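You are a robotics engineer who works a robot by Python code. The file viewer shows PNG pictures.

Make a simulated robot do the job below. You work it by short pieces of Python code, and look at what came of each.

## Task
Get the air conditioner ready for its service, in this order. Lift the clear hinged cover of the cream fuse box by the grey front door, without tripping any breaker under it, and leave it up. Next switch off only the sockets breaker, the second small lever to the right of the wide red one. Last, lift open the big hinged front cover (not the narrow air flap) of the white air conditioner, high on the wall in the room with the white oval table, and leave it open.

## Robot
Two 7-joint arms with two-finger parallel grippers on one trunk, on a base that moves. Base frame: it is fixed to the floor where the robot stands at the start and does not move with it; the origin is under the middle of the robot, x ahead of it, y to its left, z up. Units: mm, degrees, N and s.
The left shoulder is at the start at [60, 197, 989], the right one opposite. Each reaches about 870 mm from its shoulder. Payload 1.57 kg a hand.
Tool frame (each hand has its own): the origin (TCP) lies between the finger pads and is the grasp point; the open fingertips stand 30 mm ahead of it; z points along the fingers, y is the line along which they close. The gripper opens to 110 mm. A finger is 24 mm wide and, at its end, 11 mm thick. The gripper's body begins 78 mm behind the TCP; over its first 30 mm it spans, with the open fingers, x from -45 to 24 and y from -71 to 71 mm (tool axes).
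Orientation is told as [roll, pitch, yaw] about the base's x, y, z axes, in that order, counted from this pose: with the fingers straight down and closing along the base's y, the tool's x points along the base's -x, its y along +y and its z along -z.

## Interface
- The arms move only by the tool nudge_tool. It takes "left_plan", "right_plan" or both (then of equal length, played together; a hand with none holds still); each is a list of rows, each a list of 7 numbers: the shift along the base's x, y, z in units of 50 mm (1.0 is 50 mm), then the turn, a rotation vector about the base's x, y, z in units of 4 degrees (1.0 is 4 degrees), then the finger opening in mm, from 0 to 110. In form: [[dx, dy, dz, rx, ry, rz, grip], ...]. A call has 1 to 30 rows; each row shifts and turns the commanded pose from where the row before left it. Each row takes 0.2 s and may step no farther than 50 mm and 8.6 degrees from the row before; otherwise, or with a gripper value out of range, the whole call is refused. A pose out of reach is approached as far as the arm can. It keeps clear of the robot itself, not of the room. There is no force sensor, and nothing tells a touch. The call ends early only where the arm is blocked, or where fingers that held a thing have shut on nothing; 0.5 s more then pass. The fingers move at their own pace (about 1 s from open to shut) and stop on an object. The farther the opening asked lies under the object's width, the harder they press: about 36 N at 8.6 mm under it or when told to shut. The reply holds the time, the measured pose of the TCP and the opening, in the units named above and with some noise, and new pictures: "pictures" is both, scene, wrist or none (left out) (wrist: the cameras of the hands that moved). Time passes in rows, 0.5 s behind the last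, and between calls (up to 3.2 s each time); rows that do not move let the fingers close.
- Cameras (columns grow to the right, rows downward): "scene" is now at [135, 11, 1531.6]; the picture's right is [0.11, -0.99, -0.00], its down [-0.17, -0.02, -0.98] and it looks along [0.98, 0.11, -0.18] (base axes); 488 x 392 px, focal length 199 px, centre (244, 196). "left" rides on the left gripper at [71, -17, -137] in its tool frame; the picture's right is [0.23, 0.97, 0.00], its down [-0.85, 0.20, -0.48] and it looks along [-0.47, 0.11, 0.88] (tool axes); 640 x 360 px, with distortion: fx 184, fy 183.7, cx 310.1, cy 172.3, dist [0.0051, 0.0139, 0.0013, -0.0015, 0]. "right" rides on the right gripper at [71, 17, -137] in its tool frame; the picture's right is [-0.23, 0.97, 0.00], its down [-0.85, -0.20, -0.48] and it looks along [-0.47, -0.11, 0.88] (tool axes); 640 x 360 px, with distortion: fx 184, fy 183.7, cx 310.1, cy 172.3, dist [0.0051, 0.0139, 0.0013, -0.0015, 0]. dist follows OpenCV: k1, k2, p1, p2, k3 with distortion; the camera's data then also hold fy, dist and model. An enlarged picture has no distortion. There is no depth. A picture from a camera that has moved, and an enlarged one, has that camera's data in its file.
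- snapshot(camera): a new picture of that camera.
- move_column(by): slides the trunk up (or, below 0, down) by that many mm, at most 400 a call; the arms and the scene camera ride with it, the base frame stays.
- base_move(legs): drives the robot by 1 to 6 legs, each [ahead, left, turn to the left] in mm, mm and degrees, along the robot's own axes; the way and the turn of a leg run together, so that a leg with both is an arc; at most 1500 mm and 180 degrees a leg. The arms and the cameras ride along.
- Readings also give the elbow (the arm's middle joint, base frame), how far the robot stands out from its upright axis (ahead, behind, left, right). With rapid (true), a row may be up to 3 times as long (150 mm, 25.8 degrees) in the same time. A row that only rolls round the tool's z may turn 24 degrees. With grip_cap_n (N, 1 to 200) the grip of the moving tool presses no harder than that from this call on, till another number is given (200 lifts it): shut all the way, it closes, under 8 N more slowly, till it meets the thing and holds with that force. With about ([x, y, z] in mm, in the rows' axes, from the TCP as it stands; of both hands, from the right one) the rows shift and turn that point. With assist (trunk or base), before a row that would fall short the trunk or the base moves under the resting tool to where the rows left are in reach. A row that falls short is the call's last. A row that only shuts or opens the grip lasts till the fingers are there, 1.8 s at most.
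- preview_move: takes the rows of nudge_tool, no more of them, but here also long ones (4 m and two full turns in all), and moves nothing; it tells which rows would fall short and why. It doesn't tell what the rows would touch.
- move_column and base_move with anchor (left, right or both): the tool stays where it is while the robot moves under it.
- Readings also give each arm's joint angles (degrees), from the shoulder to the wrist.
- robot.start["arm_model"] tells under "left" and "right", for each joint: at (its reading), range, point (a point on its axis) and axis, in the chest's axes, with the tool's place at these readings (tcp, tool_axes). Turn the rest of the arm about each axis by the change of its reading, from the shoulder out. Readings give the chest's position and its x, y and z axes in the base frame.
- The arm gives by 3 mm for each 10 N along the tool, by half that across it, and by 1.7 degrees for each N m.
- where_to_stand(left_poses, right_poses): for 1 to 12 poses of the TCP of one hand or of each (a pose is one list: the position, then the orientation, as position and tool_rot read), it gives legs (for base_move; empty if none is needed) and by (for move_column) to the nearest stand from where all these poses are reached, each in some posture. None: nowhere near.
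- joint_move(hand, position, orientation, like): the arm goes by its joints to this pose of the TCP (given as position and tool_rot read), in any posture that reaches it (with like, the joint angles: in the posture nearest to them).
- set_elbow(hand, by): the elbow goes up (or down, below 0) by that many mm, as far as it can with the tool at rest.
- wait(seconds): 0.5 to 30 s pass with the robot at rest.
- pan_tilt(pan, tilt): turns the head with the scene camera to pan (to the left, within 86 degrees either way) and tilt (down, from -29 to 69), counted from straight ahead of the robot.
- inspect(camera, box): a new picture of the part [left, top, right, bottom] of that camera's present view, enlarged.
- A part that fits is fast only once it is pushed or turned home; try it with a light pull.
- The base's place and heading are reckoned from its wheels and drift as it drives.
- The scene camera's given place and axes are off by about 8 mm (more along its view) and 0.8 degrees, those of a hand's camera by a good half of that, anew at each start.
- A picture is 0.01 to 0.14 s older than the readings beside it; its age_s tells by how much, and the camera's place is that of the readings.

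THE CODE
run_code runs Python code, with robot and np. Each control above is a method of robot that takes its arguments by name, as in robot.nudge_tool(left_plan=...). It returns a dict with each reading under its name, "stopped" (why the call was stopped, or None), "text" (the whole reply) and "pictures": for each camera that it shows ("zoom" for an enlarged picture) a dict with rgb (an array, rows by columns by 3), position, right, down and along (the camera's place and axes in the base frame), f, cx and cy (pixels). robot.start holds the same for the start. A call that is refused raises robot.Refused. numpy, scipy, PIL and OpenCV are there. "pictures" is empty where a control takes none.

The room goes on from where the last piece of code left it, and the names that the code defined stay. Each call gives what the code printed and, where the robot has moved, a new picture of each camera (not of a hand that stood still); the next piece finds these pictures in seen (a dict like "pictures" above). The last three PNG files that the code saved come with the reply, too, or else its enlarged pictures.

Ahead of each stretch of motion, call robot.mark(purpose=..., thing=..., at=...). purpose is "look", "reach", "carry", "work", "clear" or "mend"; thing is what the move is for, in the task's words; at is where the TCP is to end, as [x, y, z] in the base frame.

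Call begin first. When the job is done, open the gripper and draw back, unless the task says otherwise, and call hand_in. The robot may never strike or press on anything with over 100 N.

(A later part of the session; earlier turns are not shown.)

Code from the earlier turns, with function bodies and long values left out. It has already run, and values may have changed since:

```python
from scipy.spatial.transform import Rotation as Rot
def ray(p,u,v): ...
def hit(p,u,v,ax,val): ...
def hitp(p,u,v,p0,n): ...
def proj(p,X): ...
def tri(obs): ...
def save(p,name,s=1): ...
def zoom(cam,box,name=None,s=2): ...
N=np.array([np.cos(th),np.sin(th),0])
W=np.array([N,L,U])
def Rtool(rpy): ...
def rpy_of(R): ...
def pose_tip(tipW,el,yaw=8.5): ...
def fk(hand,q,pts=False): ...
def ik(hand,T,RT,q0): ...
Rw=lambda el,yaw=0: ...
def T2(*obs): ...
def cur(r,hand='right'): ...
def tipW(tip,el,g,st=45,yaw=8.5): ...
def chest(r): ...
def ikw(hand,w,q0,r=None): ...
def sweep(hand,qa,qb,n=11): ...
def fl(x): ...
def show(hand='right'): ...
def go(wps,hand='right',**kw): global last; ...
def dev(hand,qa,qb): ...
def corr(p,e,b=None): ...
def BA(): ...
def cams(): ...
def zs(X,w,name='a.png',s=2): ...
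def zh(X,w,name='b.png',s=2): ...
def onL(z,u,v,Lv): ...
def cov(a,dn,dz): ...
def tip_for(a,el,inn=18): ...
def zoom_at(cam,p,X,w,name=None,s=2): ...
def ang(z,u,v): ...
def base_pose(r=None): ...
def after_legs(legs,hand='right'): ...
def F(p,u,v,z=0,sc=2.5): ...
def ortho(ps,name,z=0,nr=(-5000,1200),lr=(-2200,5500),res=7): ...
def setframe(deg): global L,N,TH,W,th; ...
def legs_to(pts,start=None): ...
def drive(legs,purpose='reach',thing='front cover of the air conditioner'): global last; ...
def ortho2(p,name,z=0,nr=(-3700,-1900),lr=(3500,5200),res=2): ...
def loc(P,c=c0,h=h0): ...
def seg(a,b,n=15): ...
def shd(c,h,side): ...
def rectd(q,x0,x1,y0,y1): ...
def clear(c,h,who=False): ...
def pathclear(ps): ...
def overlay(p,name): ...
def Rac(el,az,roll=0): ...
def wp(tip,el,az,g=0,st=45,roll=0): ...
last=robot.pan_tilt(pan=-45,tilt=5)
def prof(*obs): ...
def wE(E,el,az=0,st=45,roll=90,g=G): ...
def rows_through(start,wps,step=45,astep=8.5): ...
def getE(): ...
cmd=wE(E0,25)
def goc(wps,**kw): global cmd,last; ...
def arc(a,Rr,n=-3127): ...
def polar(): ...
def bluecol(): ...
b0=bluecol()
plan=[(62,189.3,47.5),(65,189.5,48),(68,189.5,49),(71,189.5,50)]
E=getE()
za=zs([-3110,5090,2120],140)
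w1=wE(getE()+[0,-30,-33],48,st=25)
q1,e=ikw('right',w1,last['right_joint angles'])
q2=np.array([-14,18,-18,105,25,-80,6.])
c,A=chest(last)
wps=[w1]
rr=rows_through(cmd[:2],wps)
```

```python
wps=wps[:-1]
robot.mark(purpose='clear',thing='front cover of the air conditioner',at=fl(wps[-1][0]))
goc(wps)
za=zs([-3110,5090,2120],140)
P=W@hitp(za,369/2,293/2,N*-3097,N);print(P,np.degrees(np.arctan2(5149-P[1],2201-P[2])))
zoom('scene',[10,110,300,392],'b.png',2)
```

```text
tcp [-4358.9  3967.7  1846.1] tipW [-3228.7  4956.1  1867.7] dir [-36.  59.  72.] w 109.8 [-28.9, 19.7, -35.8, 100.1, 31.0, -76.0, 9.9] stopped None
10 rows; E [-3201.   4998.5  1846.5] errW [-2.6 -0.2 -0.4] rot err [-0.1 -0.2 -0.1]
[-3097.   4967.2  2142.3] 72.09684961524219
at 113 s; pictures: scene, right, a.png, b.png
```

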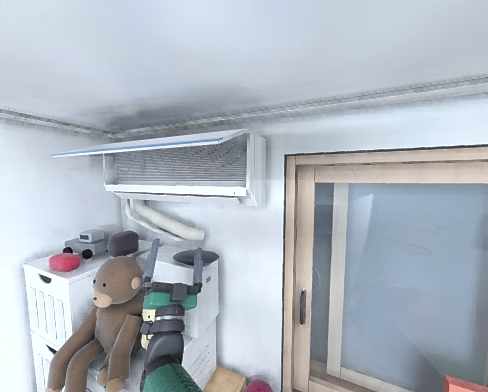

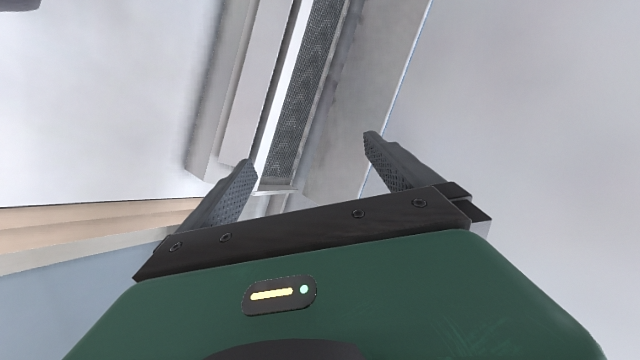

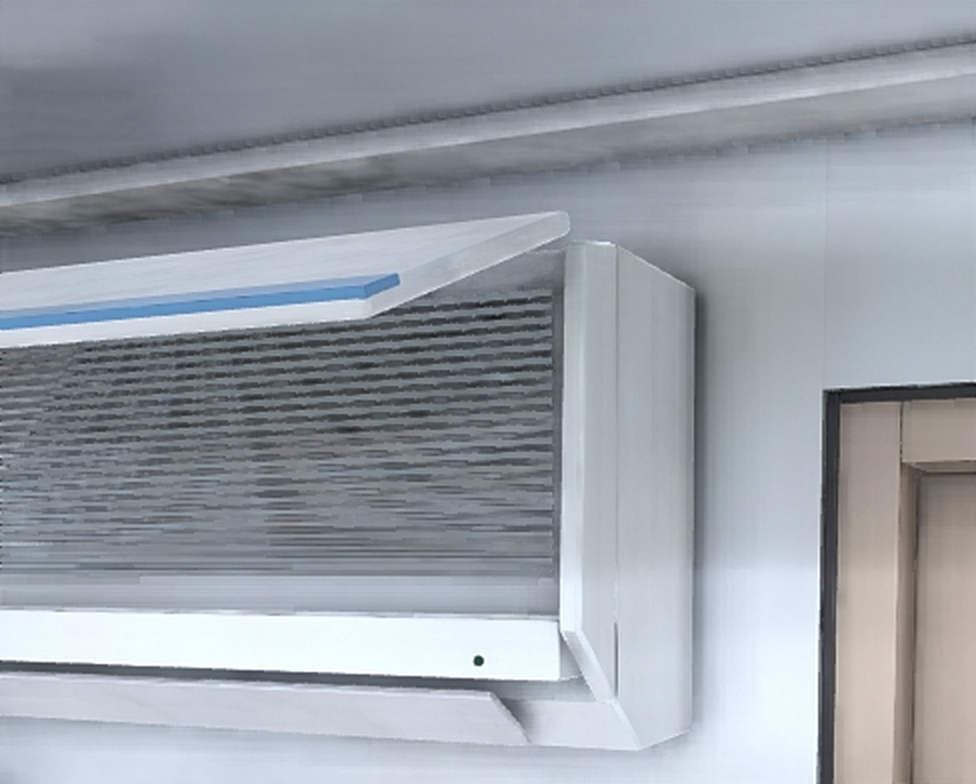

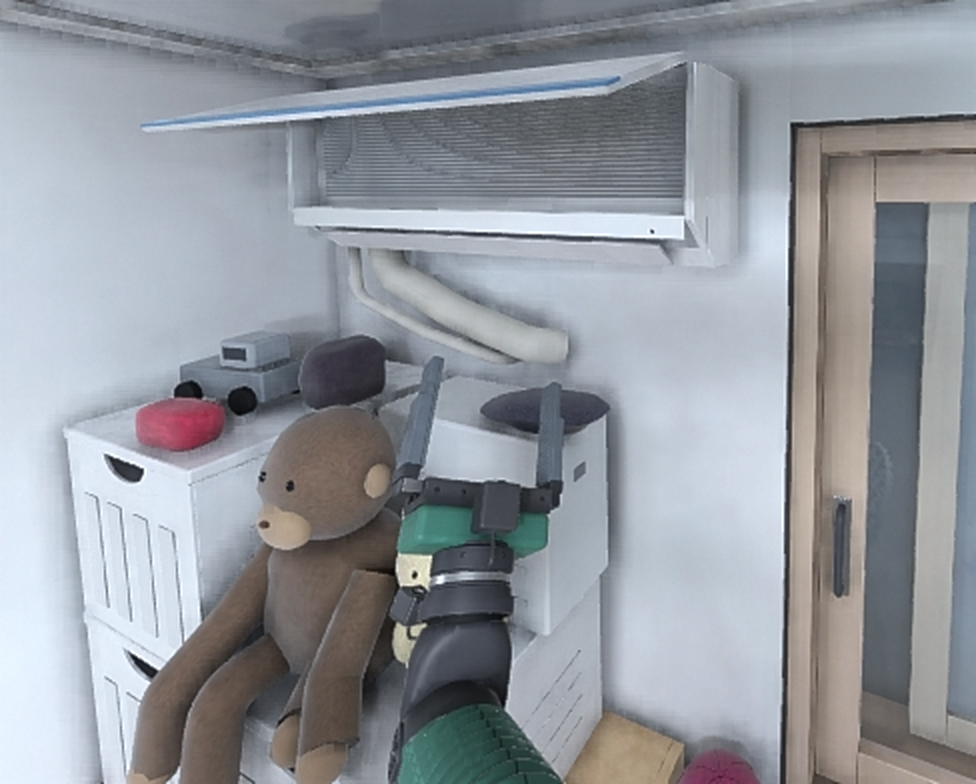

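Request:
hand_in()

```text
Handed in.
```

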